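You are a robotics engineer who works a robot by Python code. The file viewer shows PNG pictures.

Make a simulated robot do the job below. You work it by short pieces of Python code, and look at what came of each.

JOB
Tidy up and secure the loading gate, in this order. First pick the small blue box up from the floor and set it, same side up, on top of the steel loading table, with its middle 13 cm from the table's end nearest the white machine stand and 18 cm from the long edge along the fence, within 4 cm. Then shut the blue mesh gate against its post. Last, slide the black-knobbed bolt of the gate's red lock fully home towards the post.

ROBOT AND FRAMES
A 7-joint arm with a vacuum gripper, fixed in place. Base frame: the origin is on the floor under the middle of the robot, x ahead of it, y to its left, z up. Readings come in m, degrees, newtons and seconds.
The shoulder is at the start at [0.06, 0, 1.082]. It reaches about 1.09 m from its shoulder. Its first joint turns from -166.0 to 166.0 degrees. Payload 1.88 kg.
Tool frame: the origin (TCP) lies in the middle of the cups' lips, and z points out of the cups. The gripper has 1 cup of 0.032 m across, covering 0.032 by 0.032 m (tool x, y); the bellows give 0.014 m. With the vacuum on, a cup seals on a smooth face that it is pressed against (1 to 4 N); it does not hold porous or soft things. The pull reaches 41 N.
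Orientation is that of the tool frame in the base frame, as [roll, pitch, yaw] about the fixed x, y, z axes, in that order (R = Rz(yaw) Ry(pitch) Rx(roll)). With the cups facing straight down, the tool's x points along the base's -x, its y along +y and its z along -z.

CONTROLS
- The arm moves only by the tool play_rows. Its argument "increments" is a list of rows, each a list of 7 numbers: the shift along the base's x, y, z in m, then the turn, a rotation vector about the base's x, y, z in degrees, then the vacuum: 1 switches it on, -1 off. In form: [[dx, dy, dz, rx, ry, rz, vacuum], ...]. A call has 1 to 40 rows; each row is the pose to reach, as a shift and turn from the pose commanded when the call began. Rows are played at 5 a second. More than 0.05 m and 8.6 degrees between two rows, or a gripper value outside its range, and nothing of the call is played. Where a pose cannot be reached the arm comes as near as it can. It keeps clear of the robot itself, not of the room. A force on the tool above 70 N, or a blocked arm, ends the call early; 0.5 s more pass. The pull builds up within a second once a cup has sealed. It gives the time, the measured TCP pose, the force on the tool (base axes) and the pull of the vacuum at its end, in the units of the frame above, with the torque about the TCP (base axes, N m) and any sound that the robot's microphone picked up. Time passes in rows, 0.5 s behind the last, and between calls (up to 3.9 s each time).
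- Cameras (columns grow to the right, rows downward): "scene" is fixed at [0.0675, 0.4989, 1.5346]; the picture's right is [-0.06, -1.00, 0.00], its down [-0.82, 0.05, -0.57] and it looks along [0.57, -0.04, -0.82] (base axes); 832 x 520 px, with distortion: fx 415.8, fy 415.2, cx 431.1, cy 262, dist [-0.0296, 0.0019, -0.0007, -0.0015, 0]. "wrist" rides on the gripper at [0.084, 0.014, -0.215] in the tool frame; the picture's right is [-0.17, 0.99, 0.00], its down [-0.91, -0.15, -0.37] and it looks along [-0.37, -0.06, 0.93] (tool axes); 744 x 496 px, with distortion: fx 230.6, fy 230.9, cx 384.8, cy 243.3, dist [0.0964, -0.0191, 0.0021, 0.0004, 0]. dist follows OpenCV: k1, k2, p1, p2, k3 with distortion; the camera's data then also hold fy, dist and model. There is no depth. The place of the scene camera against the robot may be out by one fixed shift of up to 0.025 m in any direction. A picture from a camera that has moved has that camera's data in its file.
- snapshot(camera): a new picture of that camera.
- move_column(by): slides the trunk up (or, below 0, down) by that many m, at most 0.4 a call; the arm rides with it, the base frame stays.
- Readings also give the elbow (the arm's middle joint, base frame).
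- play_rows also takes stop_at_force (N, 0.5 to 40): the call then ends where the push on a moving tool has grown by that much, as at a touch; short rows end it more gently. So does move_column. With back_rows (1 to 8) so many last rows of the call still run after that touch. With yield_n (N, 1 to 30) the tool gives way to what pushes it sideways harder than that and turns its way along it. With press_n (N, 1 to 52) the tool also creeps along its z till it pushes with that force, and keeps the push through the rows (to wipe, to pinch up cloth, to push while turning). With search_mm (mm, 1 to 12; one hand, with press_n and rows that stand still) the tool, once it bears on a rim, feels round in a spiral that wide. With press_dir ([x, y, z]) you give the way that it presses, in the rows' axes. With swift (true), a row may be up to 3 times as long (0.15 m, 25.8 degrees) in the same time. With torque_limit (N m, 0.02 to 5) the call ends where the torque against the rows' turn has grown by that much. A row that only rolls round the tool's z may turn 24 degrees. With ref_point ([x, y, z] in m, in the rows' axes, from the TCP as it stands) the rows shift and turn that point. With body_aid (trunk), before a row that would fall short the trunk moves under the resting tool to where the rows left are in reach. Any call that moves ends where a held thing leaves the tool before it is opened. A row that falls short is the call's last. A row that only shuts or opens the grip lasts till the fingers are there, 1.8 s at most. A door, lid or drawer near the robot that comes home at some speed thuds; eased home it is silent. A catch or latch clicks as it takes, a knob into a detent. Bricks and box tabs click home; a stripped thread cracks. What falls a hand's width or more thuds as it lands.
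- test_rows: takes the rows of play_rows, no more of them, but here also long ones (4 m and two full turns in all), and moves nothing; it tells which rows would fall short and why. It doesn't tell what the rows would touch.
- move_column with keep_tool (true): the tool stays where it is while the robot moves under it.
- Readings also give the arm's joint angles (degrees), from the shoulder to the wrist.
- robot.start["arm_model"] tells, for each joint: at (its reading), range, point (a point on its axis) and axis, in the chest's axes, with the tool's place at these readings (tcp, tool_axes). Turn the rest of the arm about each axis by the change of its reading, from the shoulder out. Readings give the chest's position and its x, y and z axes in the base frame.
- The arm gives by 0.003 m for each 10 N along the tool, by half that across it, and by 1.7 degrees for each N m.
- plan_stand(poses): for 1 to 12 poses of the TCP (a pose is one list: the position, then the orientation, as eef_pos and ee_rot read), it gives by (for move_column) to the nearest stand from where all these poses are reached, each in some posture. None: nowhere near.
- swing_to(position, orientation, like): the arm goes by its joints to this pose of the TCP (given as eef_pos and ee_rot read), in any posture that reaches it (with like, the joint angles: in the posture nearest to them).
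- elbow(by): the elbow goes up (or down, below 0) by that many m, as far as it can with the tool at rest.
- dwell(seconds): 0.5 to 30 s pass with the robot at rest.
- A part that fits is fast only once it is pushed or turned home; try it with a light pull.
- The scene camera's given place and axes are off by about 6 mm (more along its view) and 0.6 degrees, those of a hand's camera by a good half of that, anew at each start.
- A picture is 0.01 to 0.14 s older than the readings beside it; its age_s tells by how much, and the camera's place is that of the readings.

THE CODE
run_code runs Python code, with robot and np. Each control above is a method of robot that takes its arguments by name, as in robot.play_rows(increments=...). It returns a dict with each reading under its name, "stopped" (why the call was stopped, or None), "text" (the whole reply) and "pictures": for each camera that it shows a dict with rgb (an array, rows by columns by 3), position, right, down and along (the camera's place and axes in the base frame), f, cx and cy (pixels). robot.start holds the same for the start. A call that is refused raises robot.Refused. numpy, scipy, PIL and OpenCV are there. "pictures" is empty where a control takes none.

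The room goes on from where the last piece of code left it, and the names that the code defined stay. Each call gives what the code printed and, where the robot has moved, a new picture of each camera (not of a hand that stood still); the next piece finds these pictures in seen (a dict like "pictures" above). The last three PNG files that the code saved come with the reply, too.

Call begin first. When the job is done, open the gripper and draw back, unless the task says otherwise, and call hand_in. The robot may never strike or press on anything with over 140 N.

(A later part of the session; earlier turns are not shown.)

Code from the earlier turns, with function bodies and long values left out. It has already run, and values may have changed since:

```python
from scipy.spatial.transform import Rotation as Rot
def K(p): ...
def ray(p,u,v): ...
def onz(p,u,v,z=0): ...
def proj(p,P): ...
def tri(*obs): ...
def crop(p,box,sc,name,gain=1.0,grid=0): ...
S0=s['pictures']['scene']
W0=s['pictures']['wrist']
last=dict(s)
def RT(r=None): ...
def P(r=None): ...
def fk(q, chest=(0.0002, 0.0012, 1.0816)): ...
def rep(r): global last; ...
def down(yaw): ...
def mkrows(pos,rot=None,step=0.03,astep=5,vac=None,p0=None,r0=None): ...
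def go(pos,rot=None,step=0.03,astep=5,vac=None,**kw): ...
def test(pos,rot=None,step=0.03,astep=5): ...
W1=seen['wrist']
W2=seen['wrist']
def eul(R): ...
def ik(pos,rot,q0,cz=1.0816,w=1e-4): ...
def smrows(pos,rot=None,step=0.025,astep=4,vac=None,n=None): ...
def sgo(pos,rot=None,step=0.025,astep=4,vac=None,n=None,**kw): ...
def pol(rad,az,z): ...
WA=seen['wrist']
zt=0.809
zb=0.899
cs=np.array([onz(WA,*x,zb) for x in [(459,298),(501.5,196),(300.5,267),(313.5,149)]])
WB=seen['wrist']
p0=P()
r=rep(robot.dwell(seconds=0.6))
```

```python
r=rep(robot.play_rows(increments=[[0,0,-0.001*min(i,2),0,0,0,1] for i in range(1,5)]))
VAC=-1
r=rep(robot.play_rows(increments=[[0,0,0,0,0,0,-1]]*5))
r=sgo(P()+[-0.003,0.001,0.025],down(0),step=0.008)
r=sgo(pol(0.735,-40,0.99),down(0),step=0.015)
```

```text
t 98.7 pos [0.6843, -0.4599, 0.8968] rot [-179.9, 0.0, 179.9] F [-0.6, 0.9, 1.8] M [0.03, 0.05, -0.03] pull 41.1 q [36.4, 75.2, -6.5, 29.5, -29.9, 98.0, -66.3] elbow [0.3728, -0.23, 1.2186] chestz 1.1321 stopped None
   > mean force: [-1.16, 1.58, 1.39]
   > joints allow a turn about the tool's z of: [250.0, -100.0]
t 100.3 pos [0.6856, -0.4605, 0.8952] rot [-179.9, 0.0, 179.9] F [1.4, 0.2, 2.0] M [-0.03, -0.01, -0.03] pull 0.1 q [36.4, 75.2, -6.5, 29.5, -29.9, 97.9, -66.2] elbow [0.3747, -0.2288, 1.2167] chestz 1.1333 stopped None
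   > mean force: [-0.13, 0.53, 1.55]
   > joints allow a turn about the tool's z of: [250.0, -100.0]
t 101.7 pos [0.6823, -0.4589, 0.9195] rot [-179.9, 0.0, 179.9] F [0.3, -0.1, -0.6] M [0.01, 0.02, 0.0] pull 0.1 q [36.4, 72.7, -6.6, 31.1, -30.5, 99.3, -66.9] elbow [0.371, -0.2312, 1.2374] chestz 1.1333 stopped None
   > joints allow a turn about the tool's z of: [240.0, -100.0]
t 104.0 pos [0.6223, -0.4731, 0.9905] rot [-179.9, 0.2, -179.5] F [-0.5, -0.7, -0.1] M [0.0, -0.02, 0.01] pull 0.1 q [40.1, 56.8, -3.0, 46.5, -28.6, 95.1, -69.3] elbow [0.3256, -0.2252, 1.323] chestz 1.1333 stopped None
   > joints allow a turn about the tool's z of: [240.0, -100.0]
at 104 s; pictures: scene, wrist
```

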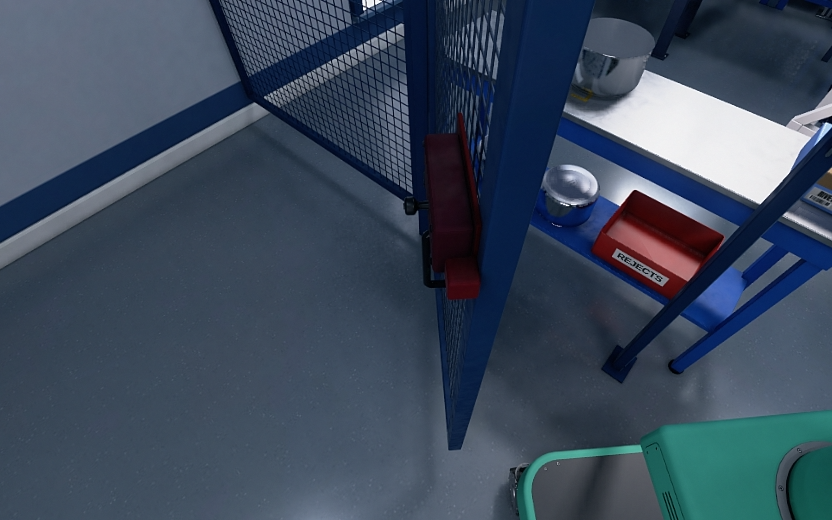

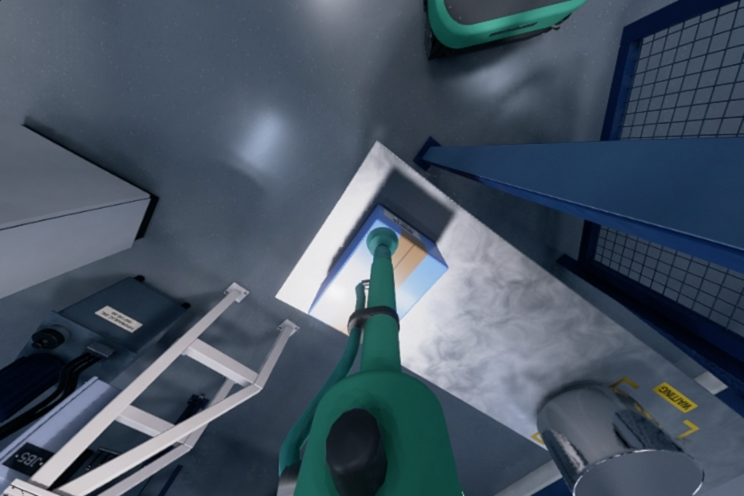

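```python
WC=seen['wrist']
crop(WC,(260,125,480,345),5,'a.png',1.0,10)
A=onz(WC,377,141,zt);B=onz(WC,275,296,zt);C=onz(WC,558,276,zt)
bc=(onz(WC,448.5,267.5,zb)+onz(WC,308,312,zb))/2
ev=(B-A)/np.linalg.norm(B-A);lv=np.array([-ev[1],ev[0],0])
print(A,B,C,bc,'from end',(bc-A)@lv,'from long edge',(bc-A)@ev)
r=sgo(pol(0.55,-50,1.05),down(0),step=0.025)
```

```text
[ 0.5271 -0.4719  0.809 ] [ 0.7752 -0.7202  0.809 ] [ 0.8137 -0.1765  0.809 ] [ 0.7369 -0.5072  0.899 ] from end 0.12348000051021787 from long edge 0.17323810023331043
t 107.3 pos [0.4129, -0.4218, 1.0493] rot [179.8, 0.1, 180.0] F [0.0, 0.2, 1.3] M [-0.03, 0.0, 0.01] pull 0.0 q [50.1, 18.5, 8.0, 88.3, -21.5, 77.1, -71.9] elbow [0.1775, -0.1412, 1.483] chestz 1.1328 stopped None
   > joints allow a turn about the tool's z of: [240.0, -100.0]
at 107 s; pictures: scene, wrist, a.png
```

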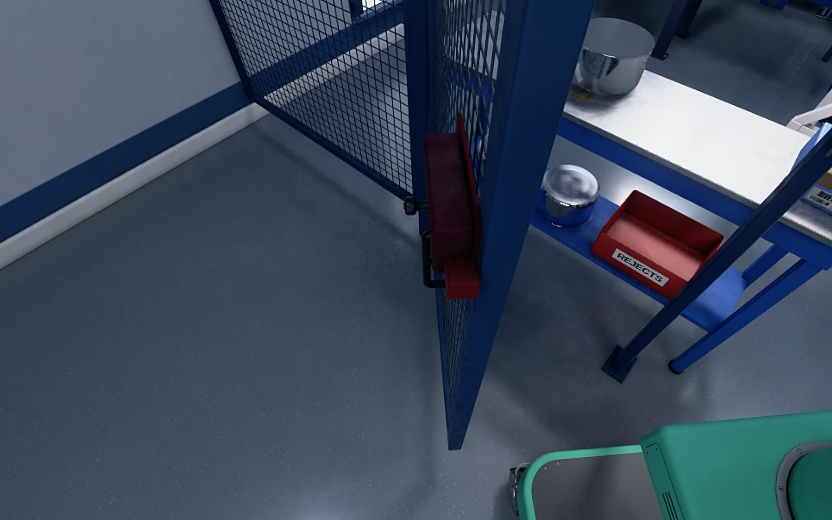

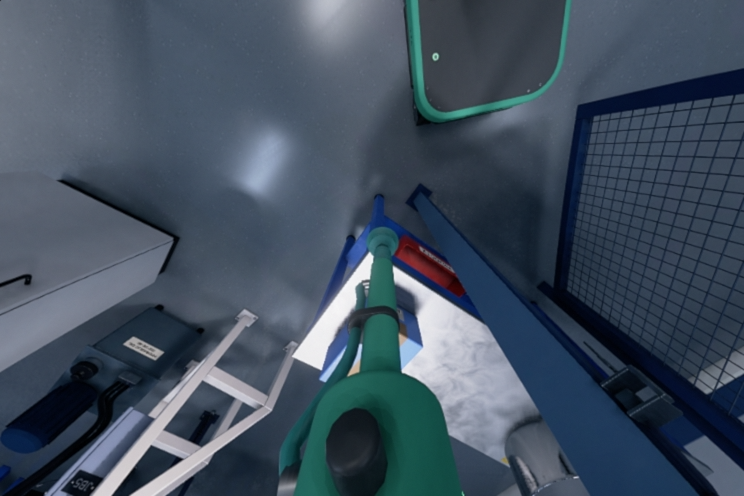

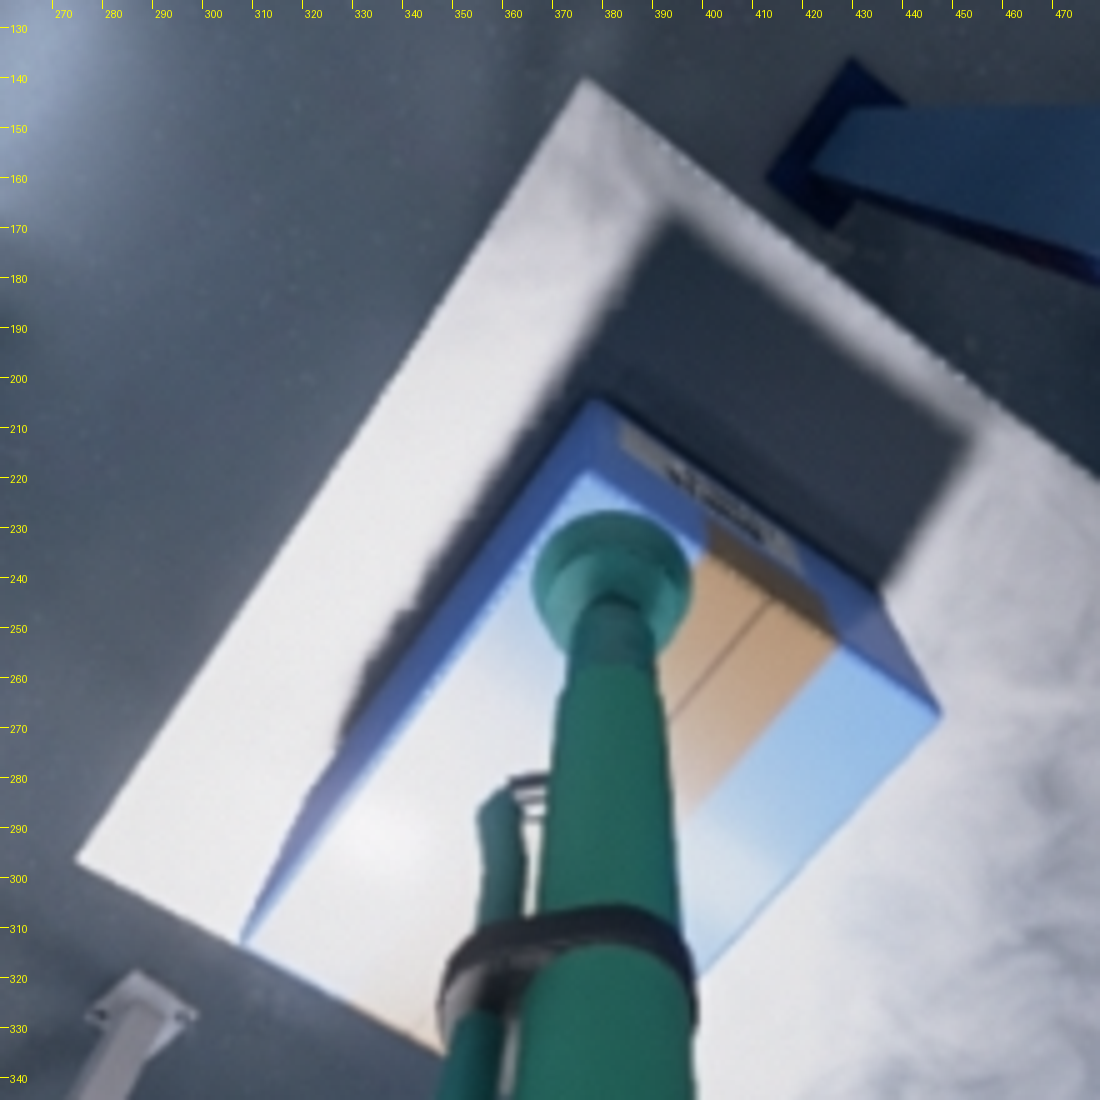

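```python
WD=seen['wrist']
crop(WD,(560,320,720,460),6,'a.png',1.8,10)
crop(S0,(380,90,520,330),5,'b.png',1.8,10)
r=sgo(pol(0.40,-35,1.10),down(0),step=0.03)
r=sgo([0.42,0.0,1.10],down(0),step=0.03)
```

```text
t 110.5 pos [0.3894, -0.2301, 1.0995] rot [-179.9, 0.0, 179.9] F [-0.1, -1.0, -0.4] M [0.01, -0.01, 0.02] pull 0.0 q [34.8, -5.4, 9.9, 109.5, -22.1, 78.0, -56.8] elbow [0.09, -0.0221, 1.5255] chestz 1.1328 stopped None
   > joints allow a turn about the tool's z of: [230.0, -110.0]
t 113.1 pos [0.4183, 0.0017, 1.1007] rot [-179.7, 0.0, 179.9] F [0.9, 0.5, 0.1] M [0.03, 0.03, 0.02] pull 0.1 q [-0.4, -12.7, 11.7, 114.7, -22.4, 78.2, -21.5] elbow [0.0513, -0.0001, 1.5217] chestz 1.1324 stopped None
   > joints allow a turn about the tool's z of: [190.0, -150.0]
at 113 s; pictures: scene, wrist, a.png, b.png
```

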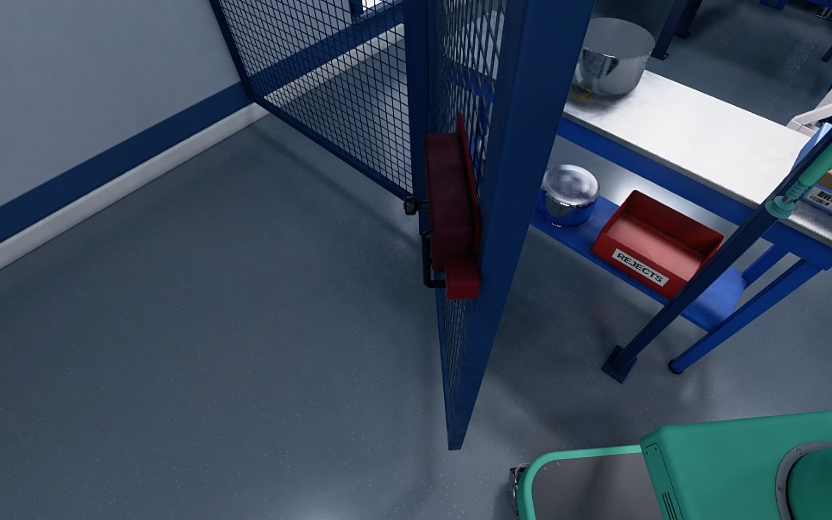

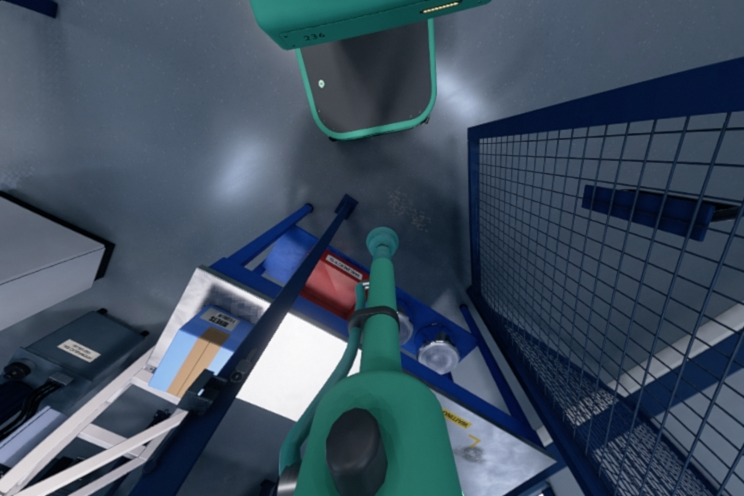

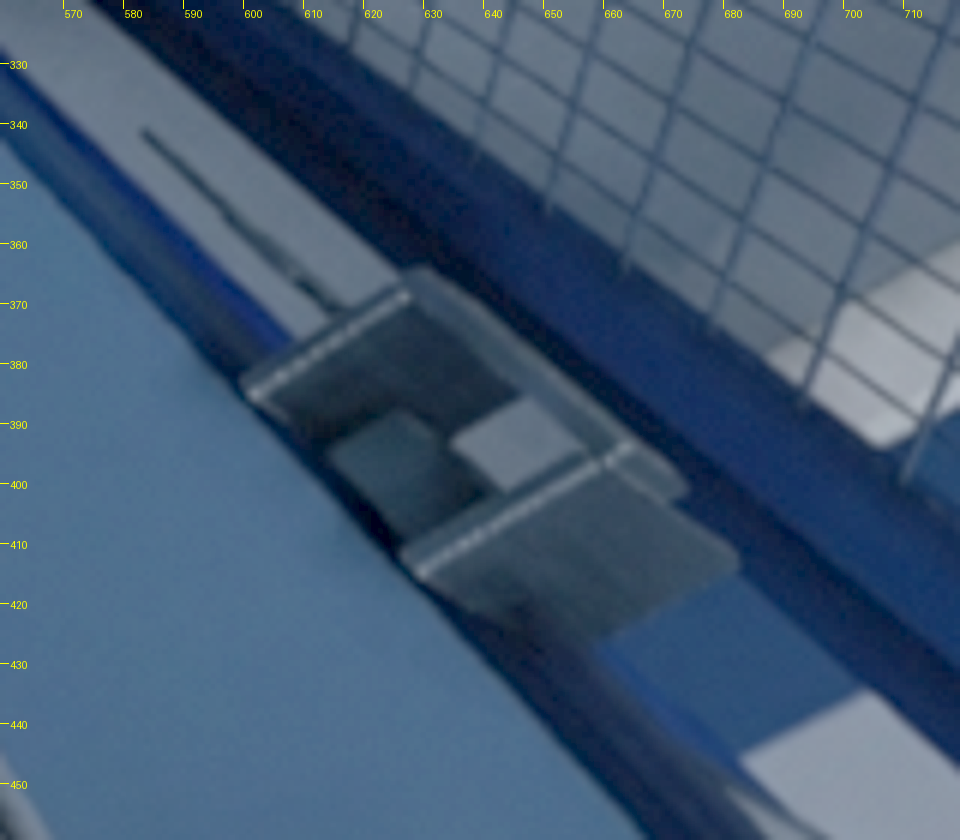

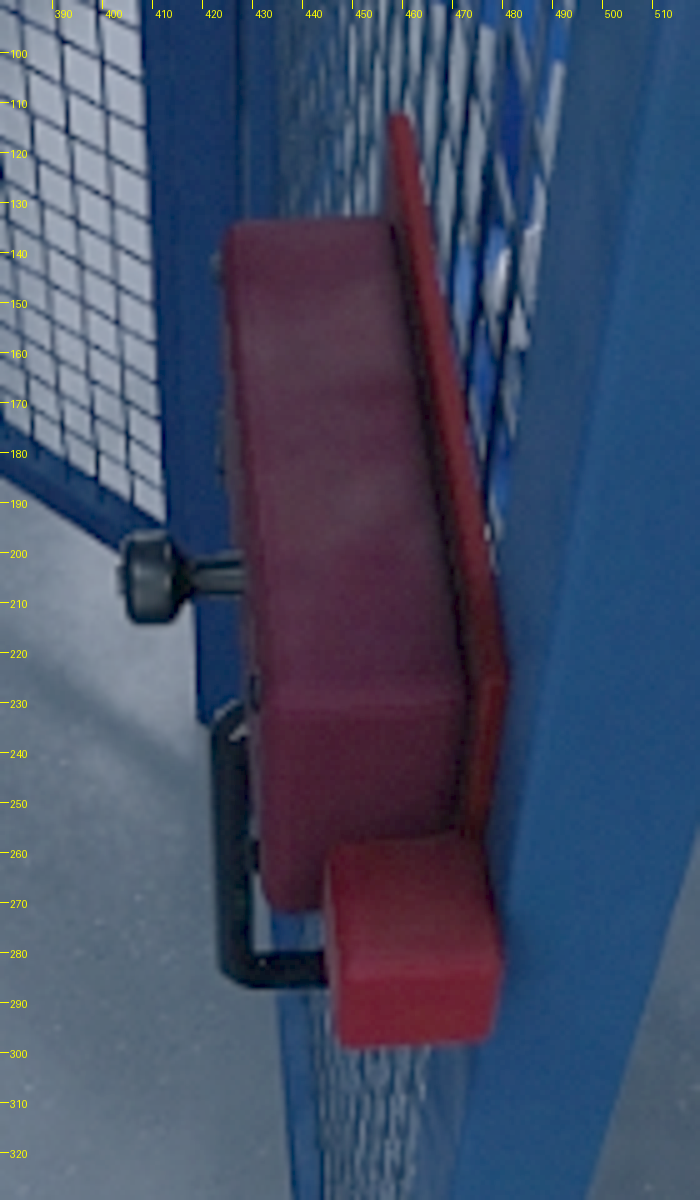

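```python
WE=seen['wrist']
crop(WE,(440,40,744,330),4,'a.png',1.8,10)
crop(W1,(410,0,744,300),4,'b.png',1.8,10)
crop(S0,(400,330,520,470),7,'c.png',1.8,10)
```

```text
at 113 s; pictures: a.png, b.png, c.png
```

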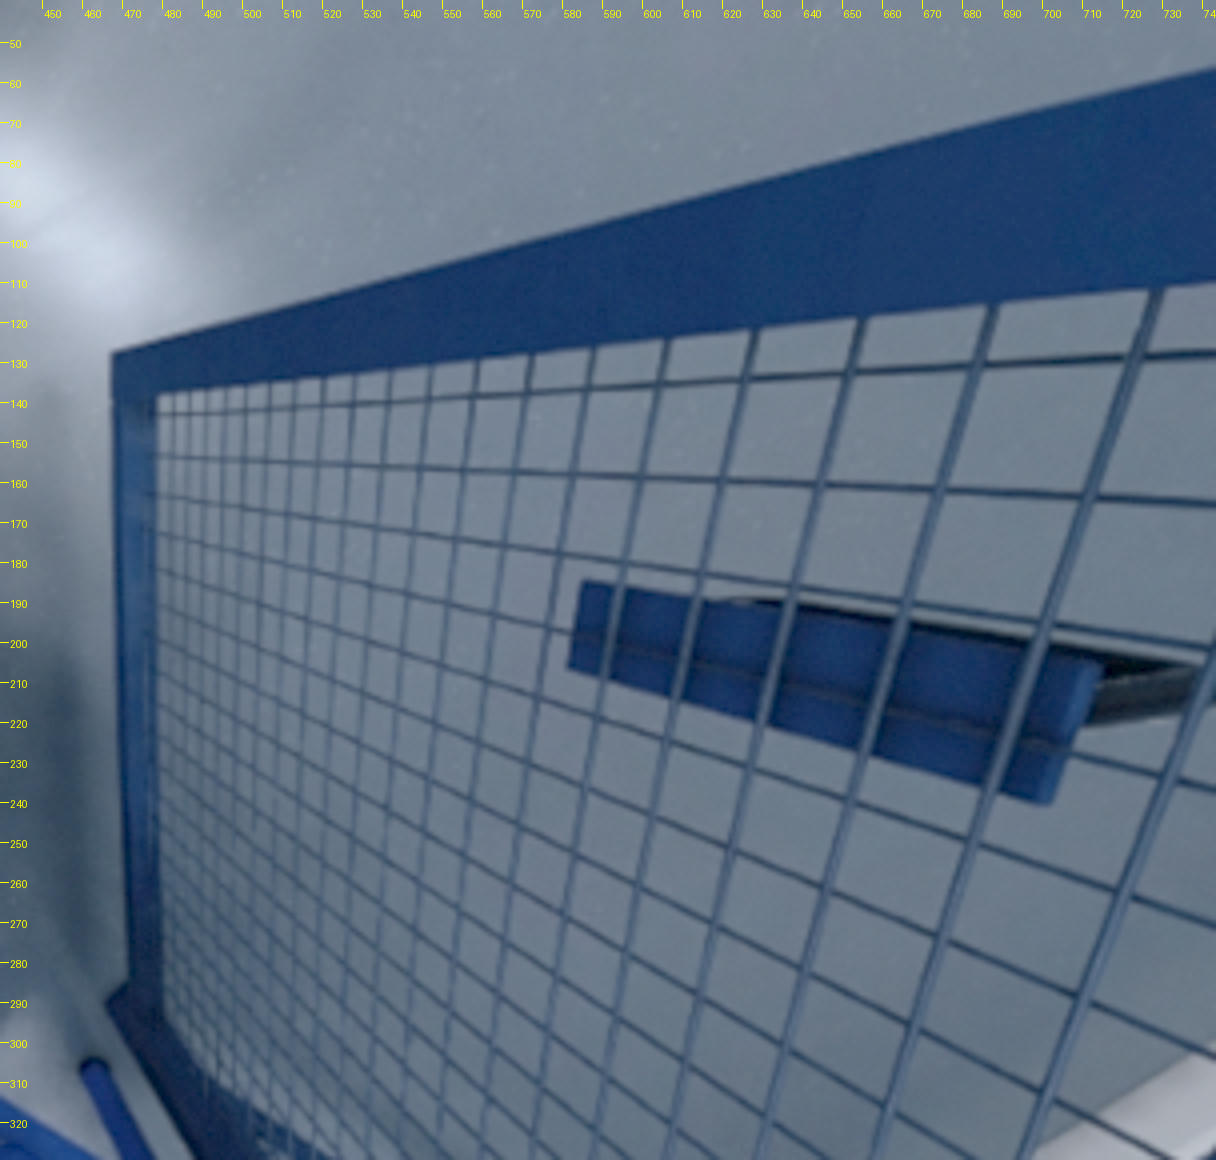

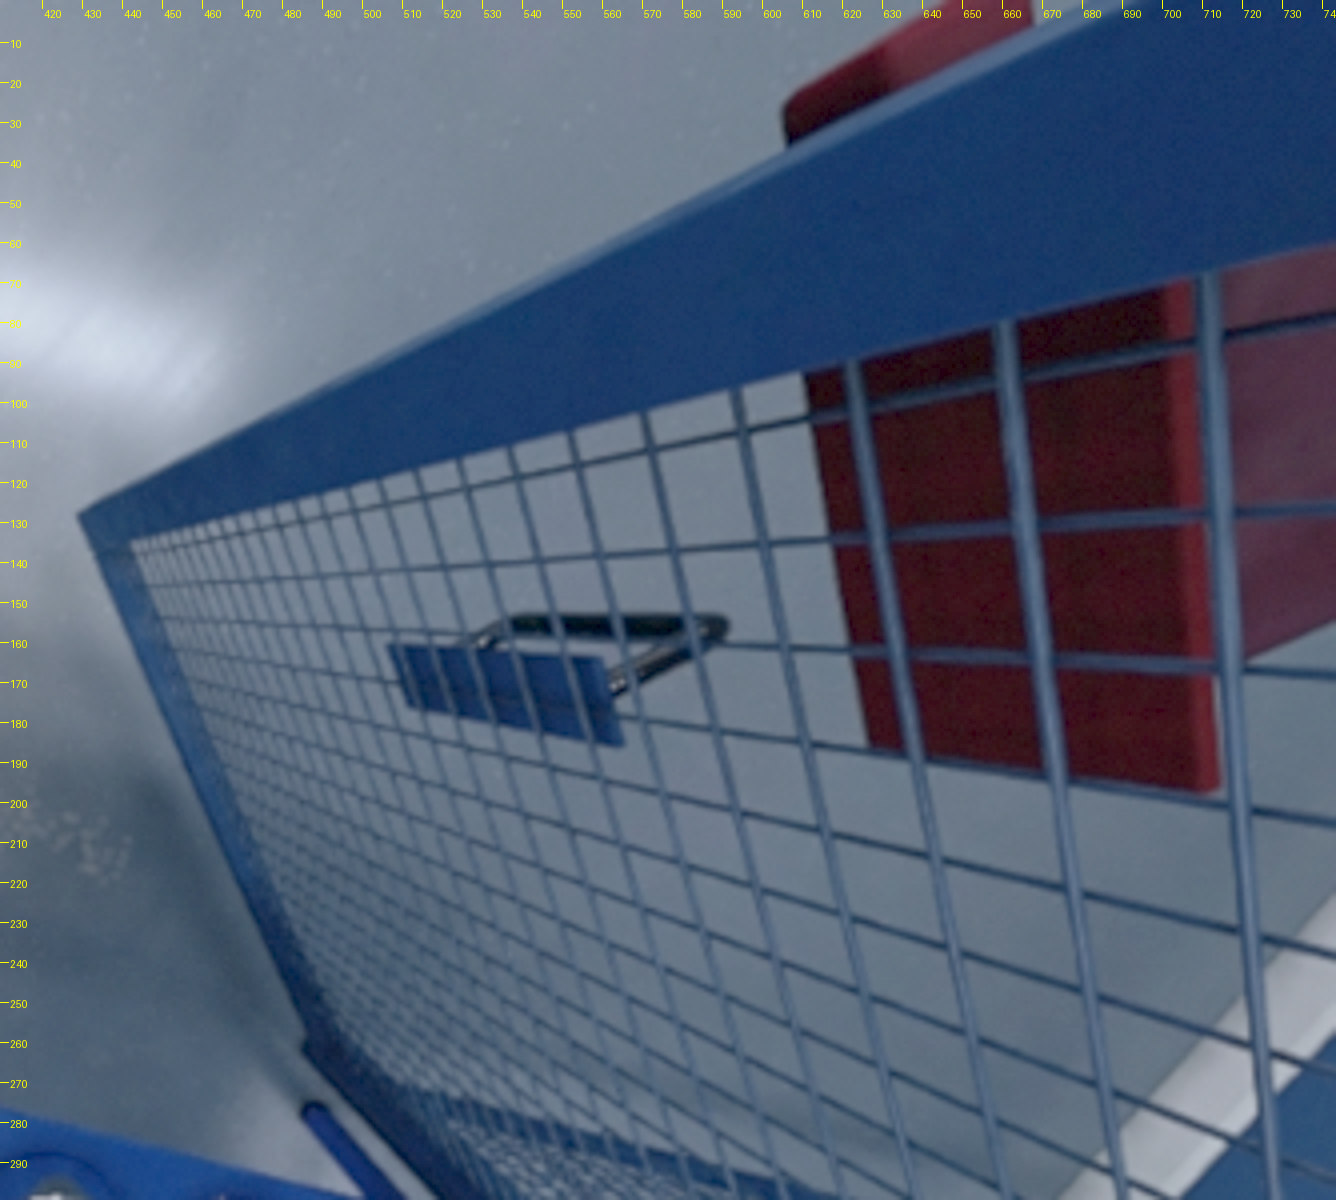

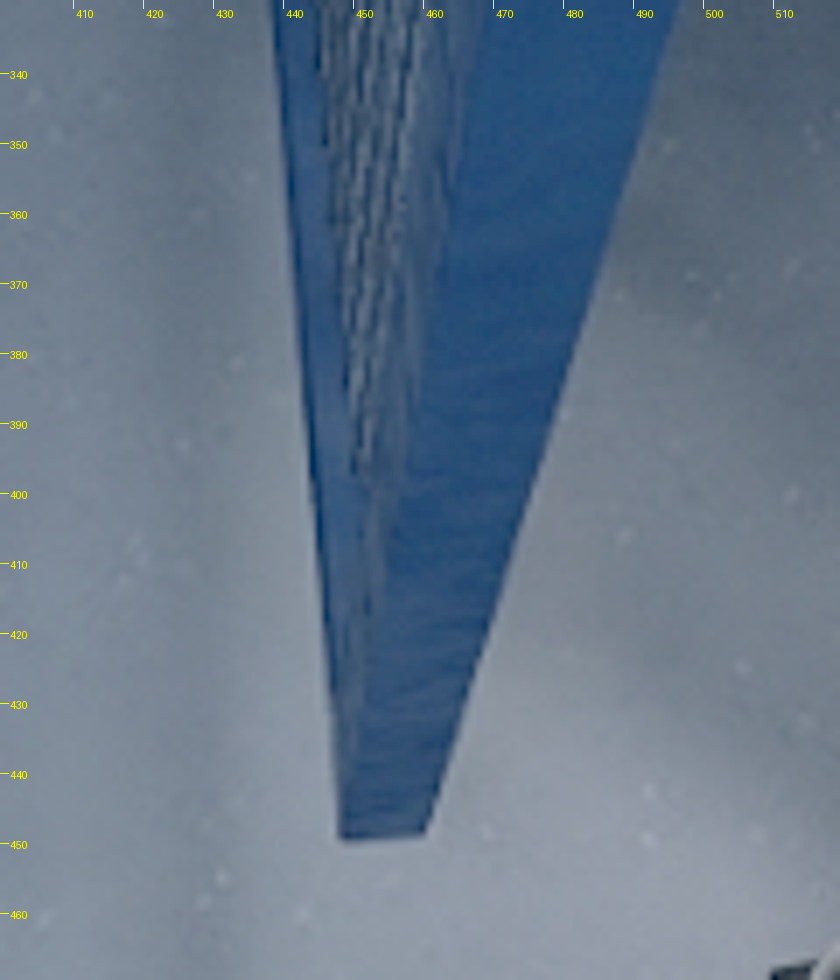

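```python
def ony(p,u,v,y):
    o,d=ray(p,u,v); return o+d*(y-o[1])/d[1]
def onplane(p,u,v,p0,n):
    o,d=ray(p,u,v); return o+d*((np.array(p0)-o)@n)/(d@n)
print('corner',tri((W0,402,177),(W1,429,128),(W2,450,37),(WE,467.3,127.7),(WD,578,104),(WC,623,28)))
print('scene',onz(S0,460,448.5,0.12),onz(S0,448,449.5,0.12))
print('WE edges',ony(WE,743,56.5,0.394),ony(WE,743,109.5,0.394),ony(WE,600,94,0.394),ony(WE,600,125,0.394))
print('W1 edges',ony(W1,743,59.5,0.394),ony(W1,610,92,0.394),ony(W1,610,40,0.394))
print('rail',onz(WE,471.5,284,0.12),onz(WE,469,200,0.12),onz(WD,555,285,0.12),onz(WE,466,290,0))
print('handle plate',tri((WE,585,184),(W1,506.5,160.5)),tri((WE,702,240),(W1,565,186)))
print('lock plate far top',tri((W1,714,197),(S0,460,112)),'far bottom',ony(W1,626,186,0.43))
print('knob',tri((S0,409,205),(W0,521,292)))
print('bolt end',tri((S0,446,283),(W0,489,233)),tri((S0,447,299),(W0,482,228)))
print('keeper',tri((WD,664,393.5),(WE,184,402)))
```

```text
corner (array([0.3157, 0.3917, 0.127 ]), [0.0019, 0.0032, 0.0029, 0.0025, 0.0021, 0.0024])
scene [0.315  0.3911 0.12  ] [0.3145 0.4293 0.12  ]
WE edges [0.3175 0.394  0.9914] [0.3685 0.394  1.0054] [0.3194 0.394  0.815 ] [0.3683 0.394  0.8272]
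W1 edges [0.3694 0.394  1.2521] [0.3688 0.394  1.142 ] [0.3176 0.394  1.1514]
rail [1.1496 0.3899 0.12  ] [0.646  0.3934 0.12  ] [1.1866 0.3998 0.12  ] [1.2719 0.3908 0.    ]
handle plate (array([0.4785, 0.4115, 0.7941]), [0.0003, 0.0003]) (array([0.5249, 0.4101, 0.9961]), [0.0005, 0.0005])
lock plate far top (array([0.5226, 0.4307, 1.1993]), [0.0064, 0.0064]) far bottom [0.5215 0.43   1.0931]
knob (array([0.4125, 0.5032, 1.1507]), [0.0043, 0.0043])
bolt end (array([0.3118, 0.4648, 1.127 ]), [0.0045, 0.0045]) (array([0.3104, 0.4639, 1.0976]), [0.0017, 0.0017])
keeper (array([ 0.5425, -0.2321,  1.1328]), [0.0052, 0.0052])
at 113 s; pictures: none, as the robot has not moved
```

```python
def Rz(a): return Rot.from_euler('z',a,degrees=True)
def Rx(a): return Rot.from_euler('x',a,degrees=True)
def Ry(a): return Rot.from_euler('y',a,degrees=True)
def simrows(rows,q0=None,cz=None,every=4,p0=None,r0=None):
    q=np.array(q0 if q0 is not None else last['joint angles']);cz=cz or last['chest position'][2]
    p0=P() if p0 is None else p0; r0=RT() if r0 is None else r0
    for i,row in enumerate(rows):
        pos=p0+row[:3];rot=Rot.from_rotvec(row[3:6],degrees=True)*r0
        q,e=ik(pos,rot,q,cz)
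        if i%every==every-1 or i==len(rows)-1:
            pts,_=fk(q,(0.0002,0.0012,cz))
            print(i,np.round(q),'err %.4f'%e,'elbow',np.round(pts[3],2),'wrist',np.round(pts[5],2),'tcp',np.round(pts[7],2))
    return q
Rin=Rx(90)*down(0)
rows=smrows([0.342,0.31,1.25],Rin)
simrows(rows)
r=sgo([0.342,0.31,1.25],Rin)
```

```text
3 [  1. -13.  12. 115. -19.  79. -24.] err 0.0000 elbow [0.05 0.   1.53] wrist [ 0.42 -0.    1.41] tcp [0.42 0.01 1.11]
7 [  3. -15.  11. 115. -11.  82. -32.] err 0.0000 elbow [0.04 0.   1.53] wrist [ 0.41 -0.02  1.42] tcp [0.41 0.04 1.12]
11 [  7. -16.  11. 117.   1.  87. -41.] err 0.0000 elbow [0.03 0.   1.52] wrist [ 0.4  -0.04  1.42] tcp [0.4  0.09 1.14]
15 [ 10. -17.  12. 120.  13.  93. -52.] err 0.0000 elbow [0.03 0.01 1.52] wrist [ 0.38 -0.06  1.4 ] tcp [0.38 0.14 1.17]
19 [ 11. -19.  16. 123.  26.  99. -61.] err 0.0000 elbow [0.03 0.01 1.52] wrist [ 0.37 -0.06  1.36] tcp [0.37 0.2  1.19]
23 [  8. -21.  22. 126.  38. 103. -70.] err 0.0000 elbow [0.03 0.   1.52] wrist [ 0.36 -0.04  1.32] tcp [0.36 0.25 1.22]
27 [  4. -20.  25. 130.  48. 106. -77.] err 0.0000 elbow [0.05 0.   1.51] wrist [ 0.35 -0.02  1.28] tcp [0.35 0.28 1.24]
31 [ -0. -20.  27. 131.  55. 108. -83.] err 0.0000 elbow [0.06 0.   1.51] wrist [0.34 0.   1.25] tcp [0.34 0.31 1.25]
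33 [ -1. -19.  27. 131.  56. 109. -84.] err 0.0000 elbow [0.06 0.   1.51] wrist [0.34 0.   1.25] tcp [0.34 0.31 1.25]
t 120.1 pos [0.3425, 0.3091, 1.2499] rot [89.7, 0.0, -179.9] F [-0.6, 0.2, 0.2] M [0.0, 0.0, 0.01] pull 0.0 q [-0.5, -17.2, 25.0, 132.2, 55.2, 109.5, -85.4] elbow [0.066, -0.001, 1.5192] chestz 1.1367 stopped None
   > joints allow a turn about the tool's z of: [260.0, -90.0]
at 120 s; pictures: scene, wrist
```

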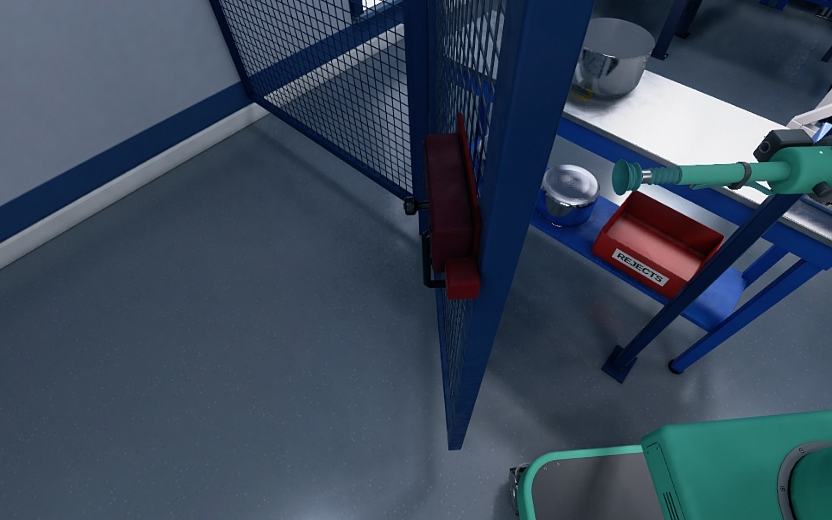

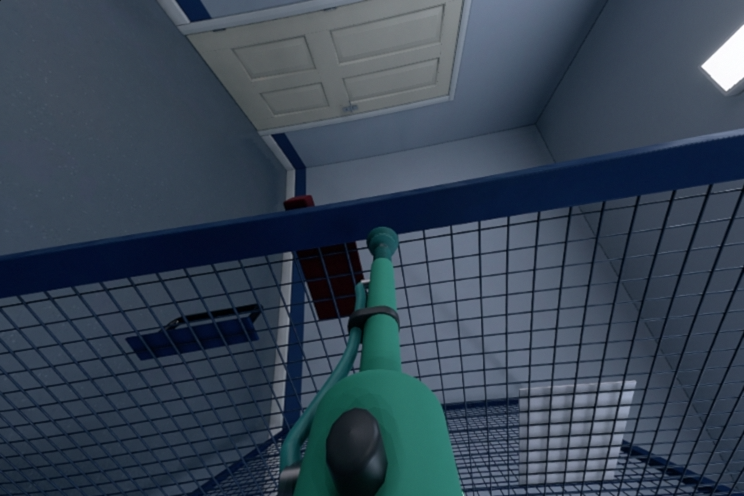

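```python
WF=seen['wrist']
crop(WF,(270,170,470,280),5,'a.png',2.0,10)
print(proj(WF,[[0.317,0.393,1.25],[0.367,0.393,1.25],[0.317,0.393,1.35],[0.367,0.393,1.35],[0.317,0.43,1.25]]))
r=sgo([0.342,0.372,1.25],Rin,step=0.015)
```

```text
[[382.0963 199.4226]
 [388.2407 235.1219]
 [460.1819 185.7616]
 [461.6691 223.3799]
 [382.2909 194.3907]]
t 122.0 pos [0.3421, 0.3712, 1.2496] rot [89.8, 0.0, -179.8] F [-0.2, 0.0, -0.4] M [0.06, 0.02, 0.0] pull 0.1 q [-13.0, -15.9, 24.8, 131.3, 70.0, 98.5, -81.1] elbow [0.0771, 0.0019, 1.5191] chestz 1.1367 stopped None
   > joints allow a turn about the tool's z of: [250.0, -90.0]
at 122 s; pictures: scene, wrist, a.png
```

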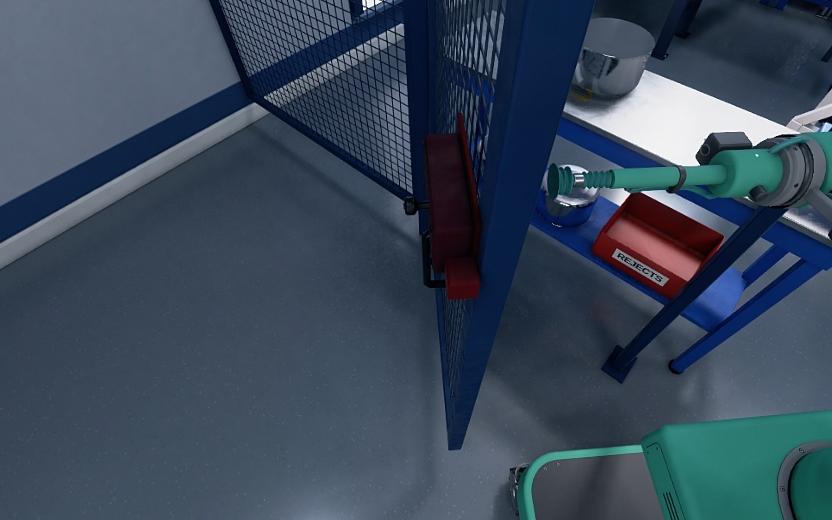

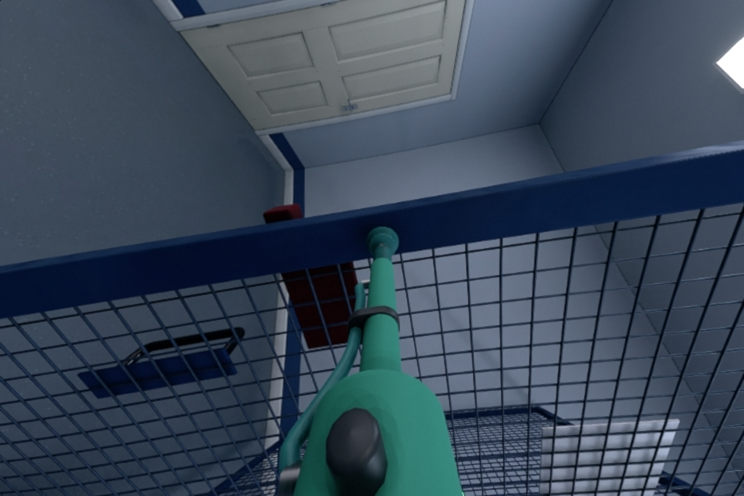

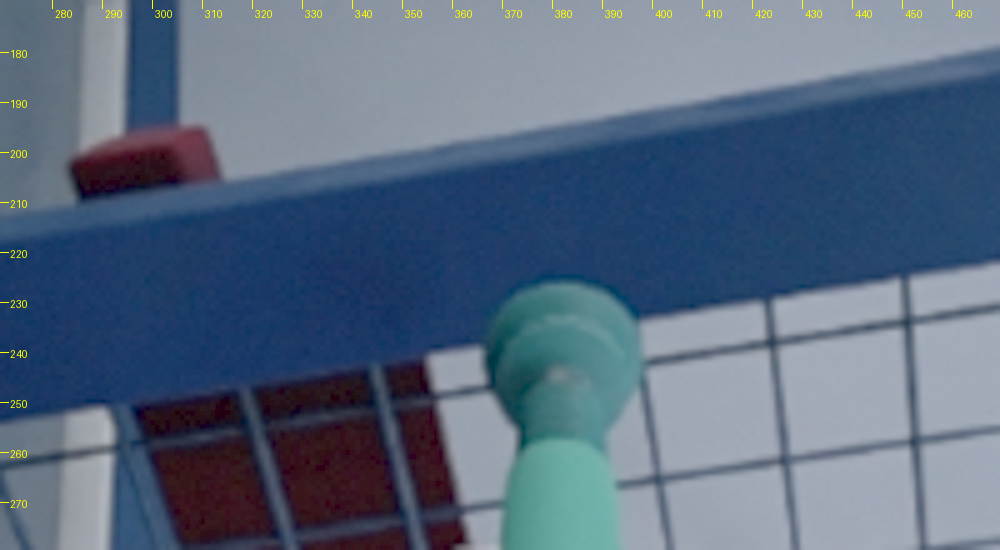

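```python
VAC=1
r=go([0.342,0.401,1.25],Rin,step=0.0025,stop_at_force=3)
r=rep(robot.play_rows(increments=[[0,0,0,0,0,0,1]]*6))
```

```text
t 124.0 pos [0.3424, 0.3857, 1.2505] rot [89.9, 0.0, -179.7] F [1.2, -0.6, -0.8] M [-0.12, 0.02, 0.07] pull 41.0 q [-16.2, -15.3, 24.6, 130.7, 73.5, 95.7, -80.0] elbow [0.0772, 0.0071, 1.517] chestz 1.1363 stopped stopped in row 8: the force on the tool changed by as much as was asked; the commanded pose now lies on the row's line, as far along as the tool got
   > joints allow a turn about the tool's z of: [250.0, -100.0]
   > stopped in row 8: the force on the tool changed by as much as was asked; the commanded pose now lies on the row's line, as far along as the tool got
t 125.9 pos [0.3424, 0.386, 1.2505] rot [89.9, 0.0, -179.8] F [-0.2, -1.0, 1.4] M [-0.11, -0.01, 0.02] pull 40.8 q [-16.3, -15.2, 24.6, 130.6, 73.6, 95.6, -80.0] elbow [0.0781, 0.0065, 1.5169] chestz 1.1364 stopped None
   > mean force: [-0.09, -0.05, 0.67]
   > joints allow a turn about the tool's z of: [250.0, -100.0]
at 126 s; pictures: scene, wrist
```

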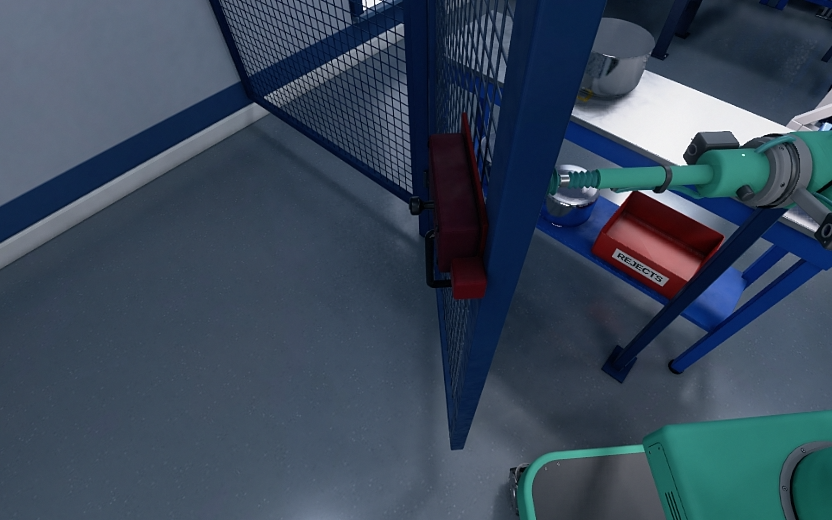

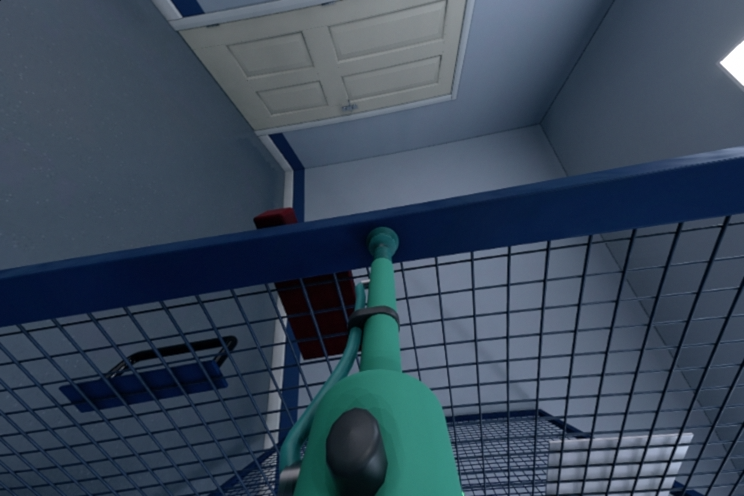

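```python
H=np.array([1.20,0.415,0.])
def arcrows(deg,n,H,vac=1,extra=(0,0,0)):
    p0=P();rows=[];f=lambda t:3*t*t-2*t**3
    c=np.array([H[0],H[1],p0[2]])
    for i in range(1,n+1):
        a=deg*f(i/n)
        d=Rz(a).apply(p0-c)+c-p0+np.array(extra)*f(i/n)
        rows.append([*map(float,d),0,0,float(a),vac])
    return rows
rows=arcrows(4,16,H)+[]
rows+= [rows[-1]]*4
print(robot.test_rows(increments=rows)['text'])
r=rep(robot.play_rows(increments=rows,stop_at_force=20))
```

```text
every row is in reach
t 130.2 pos [0.3482, 0.3264, 1.2489] rot [89.8, 0.0, -176.1] F [3.7, 0.1, 1.4] M [-0.04, -0.04, 0.09] pull 40.6 q [-4.4, -14.1, 25.7, 127.8, 55.3, 109.1, -84.6] elbow [0.0901, 0.0009, 1.5157] chestz 1.1364 stopped None
   > mean force: [3.42, 0.65, 1.47]
   > joints allow a turn about the tool's z of: [260.0, -90.0]
at 130 s; pictures: scene, wrist
```

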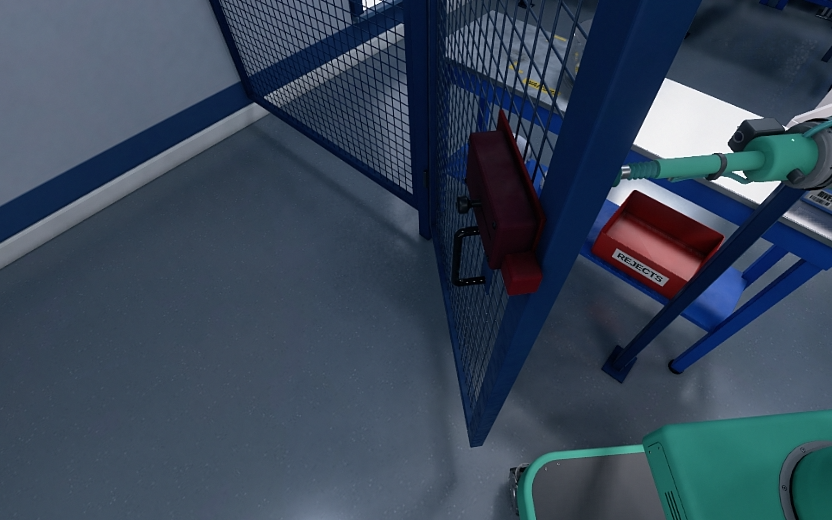

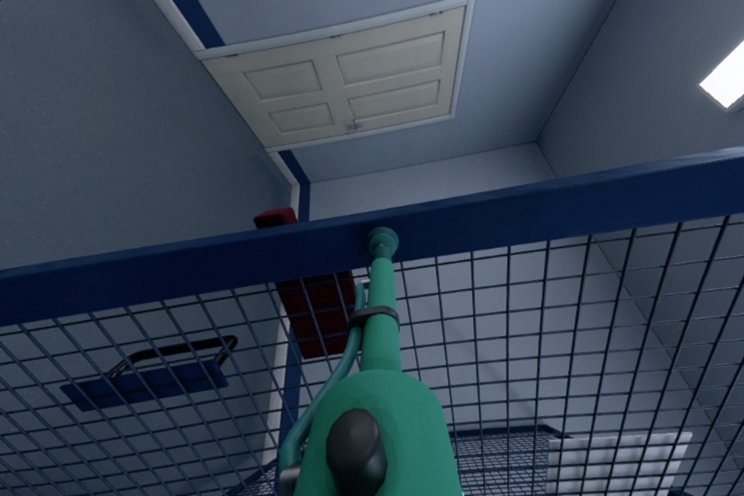

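```python
track=[np.array([0.3424,0.386,1.2505]),P()]
H=np.array([1.20,0.438,0.])
rows=arcrows(6,20,H,extra=(0.001,0,0));rows+= [rows[-1]]*4
print(robot.test_rows(increments=rows)['text'])
r=rep(robot.play_rows(increments=rows,stop_at_force=20));track.append(P())
```

```text
every row is in reach
t 135.6 pos [0.3652, 0.238, 1.25] rot [89.9, -0.1, -170.3] F [-0.8, 0.3, 4.4] M [-0.04, -0.03, 0.02] pull 40.9 q [9.6, -7.6, 26.6, 119.0, 29.0, 129.1, -96.1] elbow [0.132, -0.0157, 1.5067] chestz 1.1364 stopped None
   > mean force: [-0.56, 0.2, 4.18]
   > joints allow a turn about the tool's z of: [270.0, -80.0]
at 136 s; pictures: scene, wrist
```

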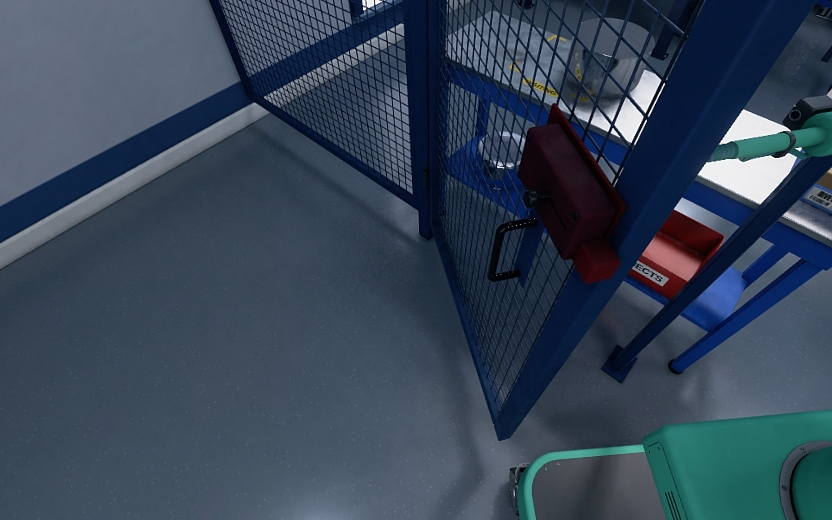

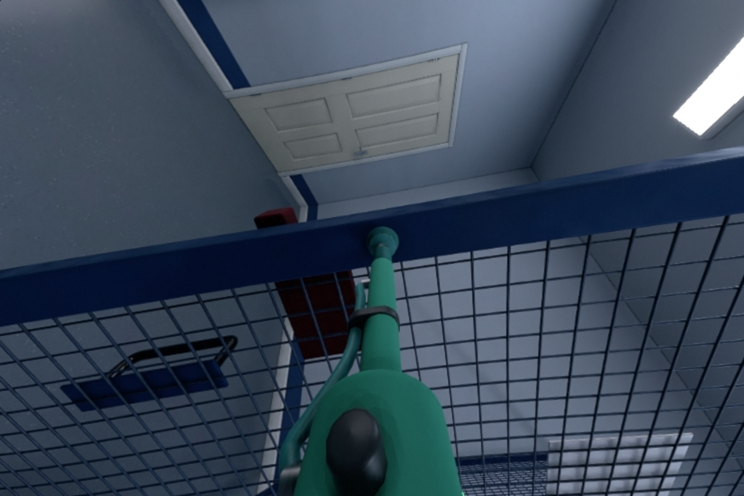

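```python
rows=arcrows(5,18,H,extra=(0,0,0.0008));rows+= [rows[-1]]*4
print(robot.test_rows(increments=rows)['text']);simrows(rows,every=11)
r=rep(robot.play_rows(increments=rows,stop_at_force=20));track.append(P())
```

```text
every row is in reach
10 [  16.   -1.   25.  113.   14.  141. -105.] err 0.0000 elbow [ 0.17 -0.03  1.5 ] wrist [ 0.45 -0.11  1.25] tcp [0.38 0.19 1.25]
21 [  18.    2.   24.  110.    6.  147. -110.] err 0.0000 elbow [ 0.18 -0.04  1.5 ] wrist [ 0.46 -0.13  1.25] tcp [0.39 0.17 1.25]
t 140.4 pos [0.3856, 0.1665, 1.249] rot [89.9, 0.0, -165.1] F [-2.4, -0.5, 0.5] M [0.0, -0.04, -0.1] pull 40.6 q [17.5, 1.0, 24.9, 109.7, 6.8, 146.4, -109.3] elbow [0.1799, -0.0352, 1.4959] chestz 1.1355 stopped None
   > mean force: [-2.78, -0.62, -0.24]
   > joints allow a turn about the tool's z of: [280.0, -60.0]
at 140 s; pictures: scene, wrist
```

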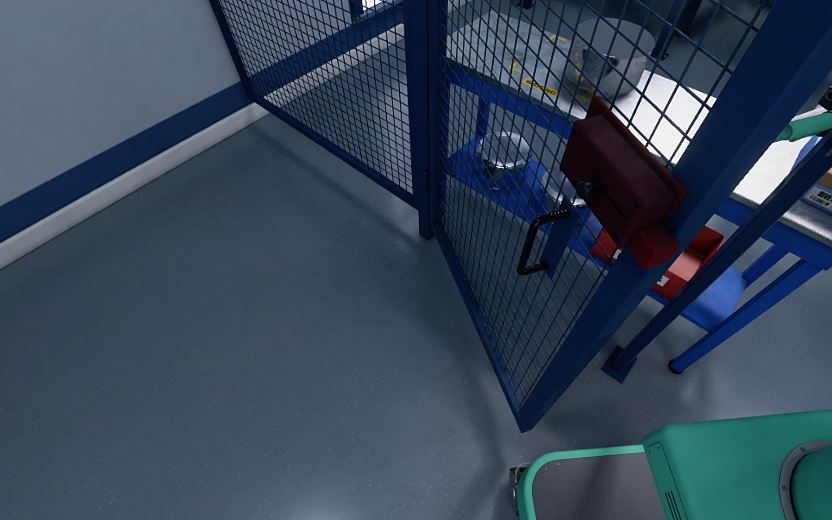

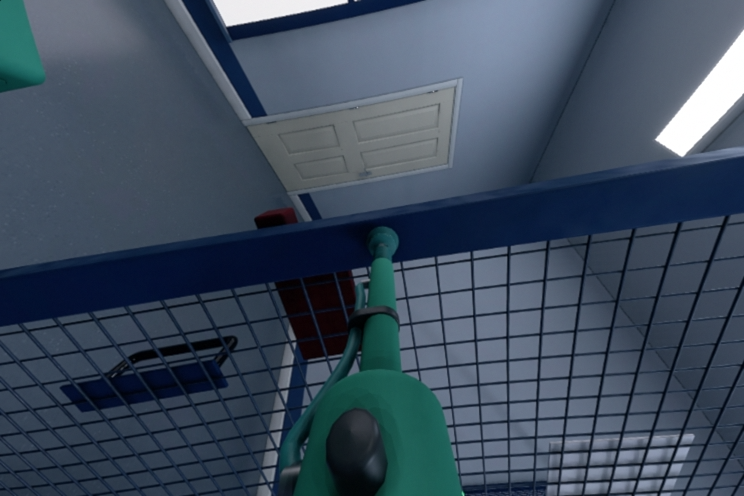

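```python
LW=0.306
def wrist(): return P()-LW*RT().apply([0,0,1])
def wrows(w1,rot,step=0.025,astep=4,vac=None,n=None):
    vac=VAC if vac is None else vac
    w0=wrist();r0=RT();p0=P();d=np.array(w1,float)-w0
    rv=(rot*r0.inv()).as_rotvec(degrees=True)
    n=n or int(min(40,max(3,np.ceil(1.5*(np.linalg.norm(d)+LW*np.radians(np.linalg.norm(rv)))/step),np.ceil(1.5*np.linalg.norm(rv)/astep))))
    f=lambda t:3*t*t-2*t**3
    rows=[]
    for i in range(1,n+1):
        t=f(i/n);R=Rot.from_rotvec(rv*t,degrees=True)*r0
        rows.append([*map(float,w0+d*t+LW*R.apply([0,0,1])-p0),*map(float,rv*t),vac])
    return rows
def play(rows,**kw):
    t=robot.test_rows(increments=rows)['text']
    if 'every row is in reach' not in t:
        print('NOT PLAYED',t);raise RuntimeError('reach')
    return rep(robot.play_rows(increments=rows,**kw))
VAC=-1
n_in=RT().apply([0,0,1])
rows=[[0,0,0,0,0,0,-1]]*3+[[*map(float,-n_in*0.003*i),0,0,0,-1] for i in range(1,5)]
r=play(rows)
assert r['pull']<2
rows=wrows([0.36,-0.14,1.42],down(0))
simrows(rows,every=5)
print(robot.test_rows(increments=rows)['text'])
```

```text
t 143.0 pos [0.3876, 0.1554, 1.2505] rot [89.9, 0.0, -165.2] F [-0.2, -0.5, -0.9] M [-0.05, 0.01, 0.0] pull 0.0 q [19.1, 2.3, 24.3, 108.7, 3.3, 149.3, -111.8] elbow [0.1846, -0.0432, 1.4963] chestz 1.1367 stopped None
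   > joints allow a turn about the tool's z of: [280.0, -60.0]
4 [  19.    1.   25.  109.    6.  143. -106.] err 0.0000 elbow [ 0.18 -0.04  1.5 ] wrist [ 0.46 -0.14  1.26] tcp [0.39 0.16 1.24]
9 [ 20.  -4.  28. 108.  10. 130. -95.] err 0.0000 elbow [ 0.16 -0.03  1.5 ] wrist [ 0.45 -0.14  1.28] tcp [0.38 0.15 1.2 ]
14 [ 21. -10.  31. 107.   9. 117. -84.] err 0.0000 elbow [ 0.13 -0.02  1.5 ] wrist [ 0.43 -0.14  1.3 ] tcp [0.38 0.12 1.16]
19 [ 22. -16.  32. 107.   4. 104. -73.] err 0.0000 elbow [ 0.09 -0.01  1.51] wrist [ 0.41 -0.14  1.33] tcp [0.37 0.07 1.12]
24 [ 23. -21.  31. 107.  -4.  95. -63.] err 0.0000 elbow [ 0.07 -0.    1.51] wrist [ 0.39 -0.14  1.37] tcp [0.37 0.   1.1 ]
29 [ 24. -24.  30. 108. -14.  88. -56.] err 0.0000 elbow [0.04 0.01 1.51] wrist [ 0.38 -0.14  1.39] tcp [ 0.37 -0.07  1.1 ]
34 [ 25. -26.  29. 108. -21.  85. -51.] err 0.0000 elbow [0.03 0.02 1.51] wrist [ 0.36 -0.14  1.41] tcp [ 0.36 -0.12  1.11]
39 [ 25. -27.  29. 108. -24.  83. -49.] err 0.0000 elbow [0.02 0.02 1.51] wrist [ 0.36 -0.14  1.42] tcp [ 0.36 -0.14  1.11]
every row is in reach
at 143 s; pictures: scene, wrist
```

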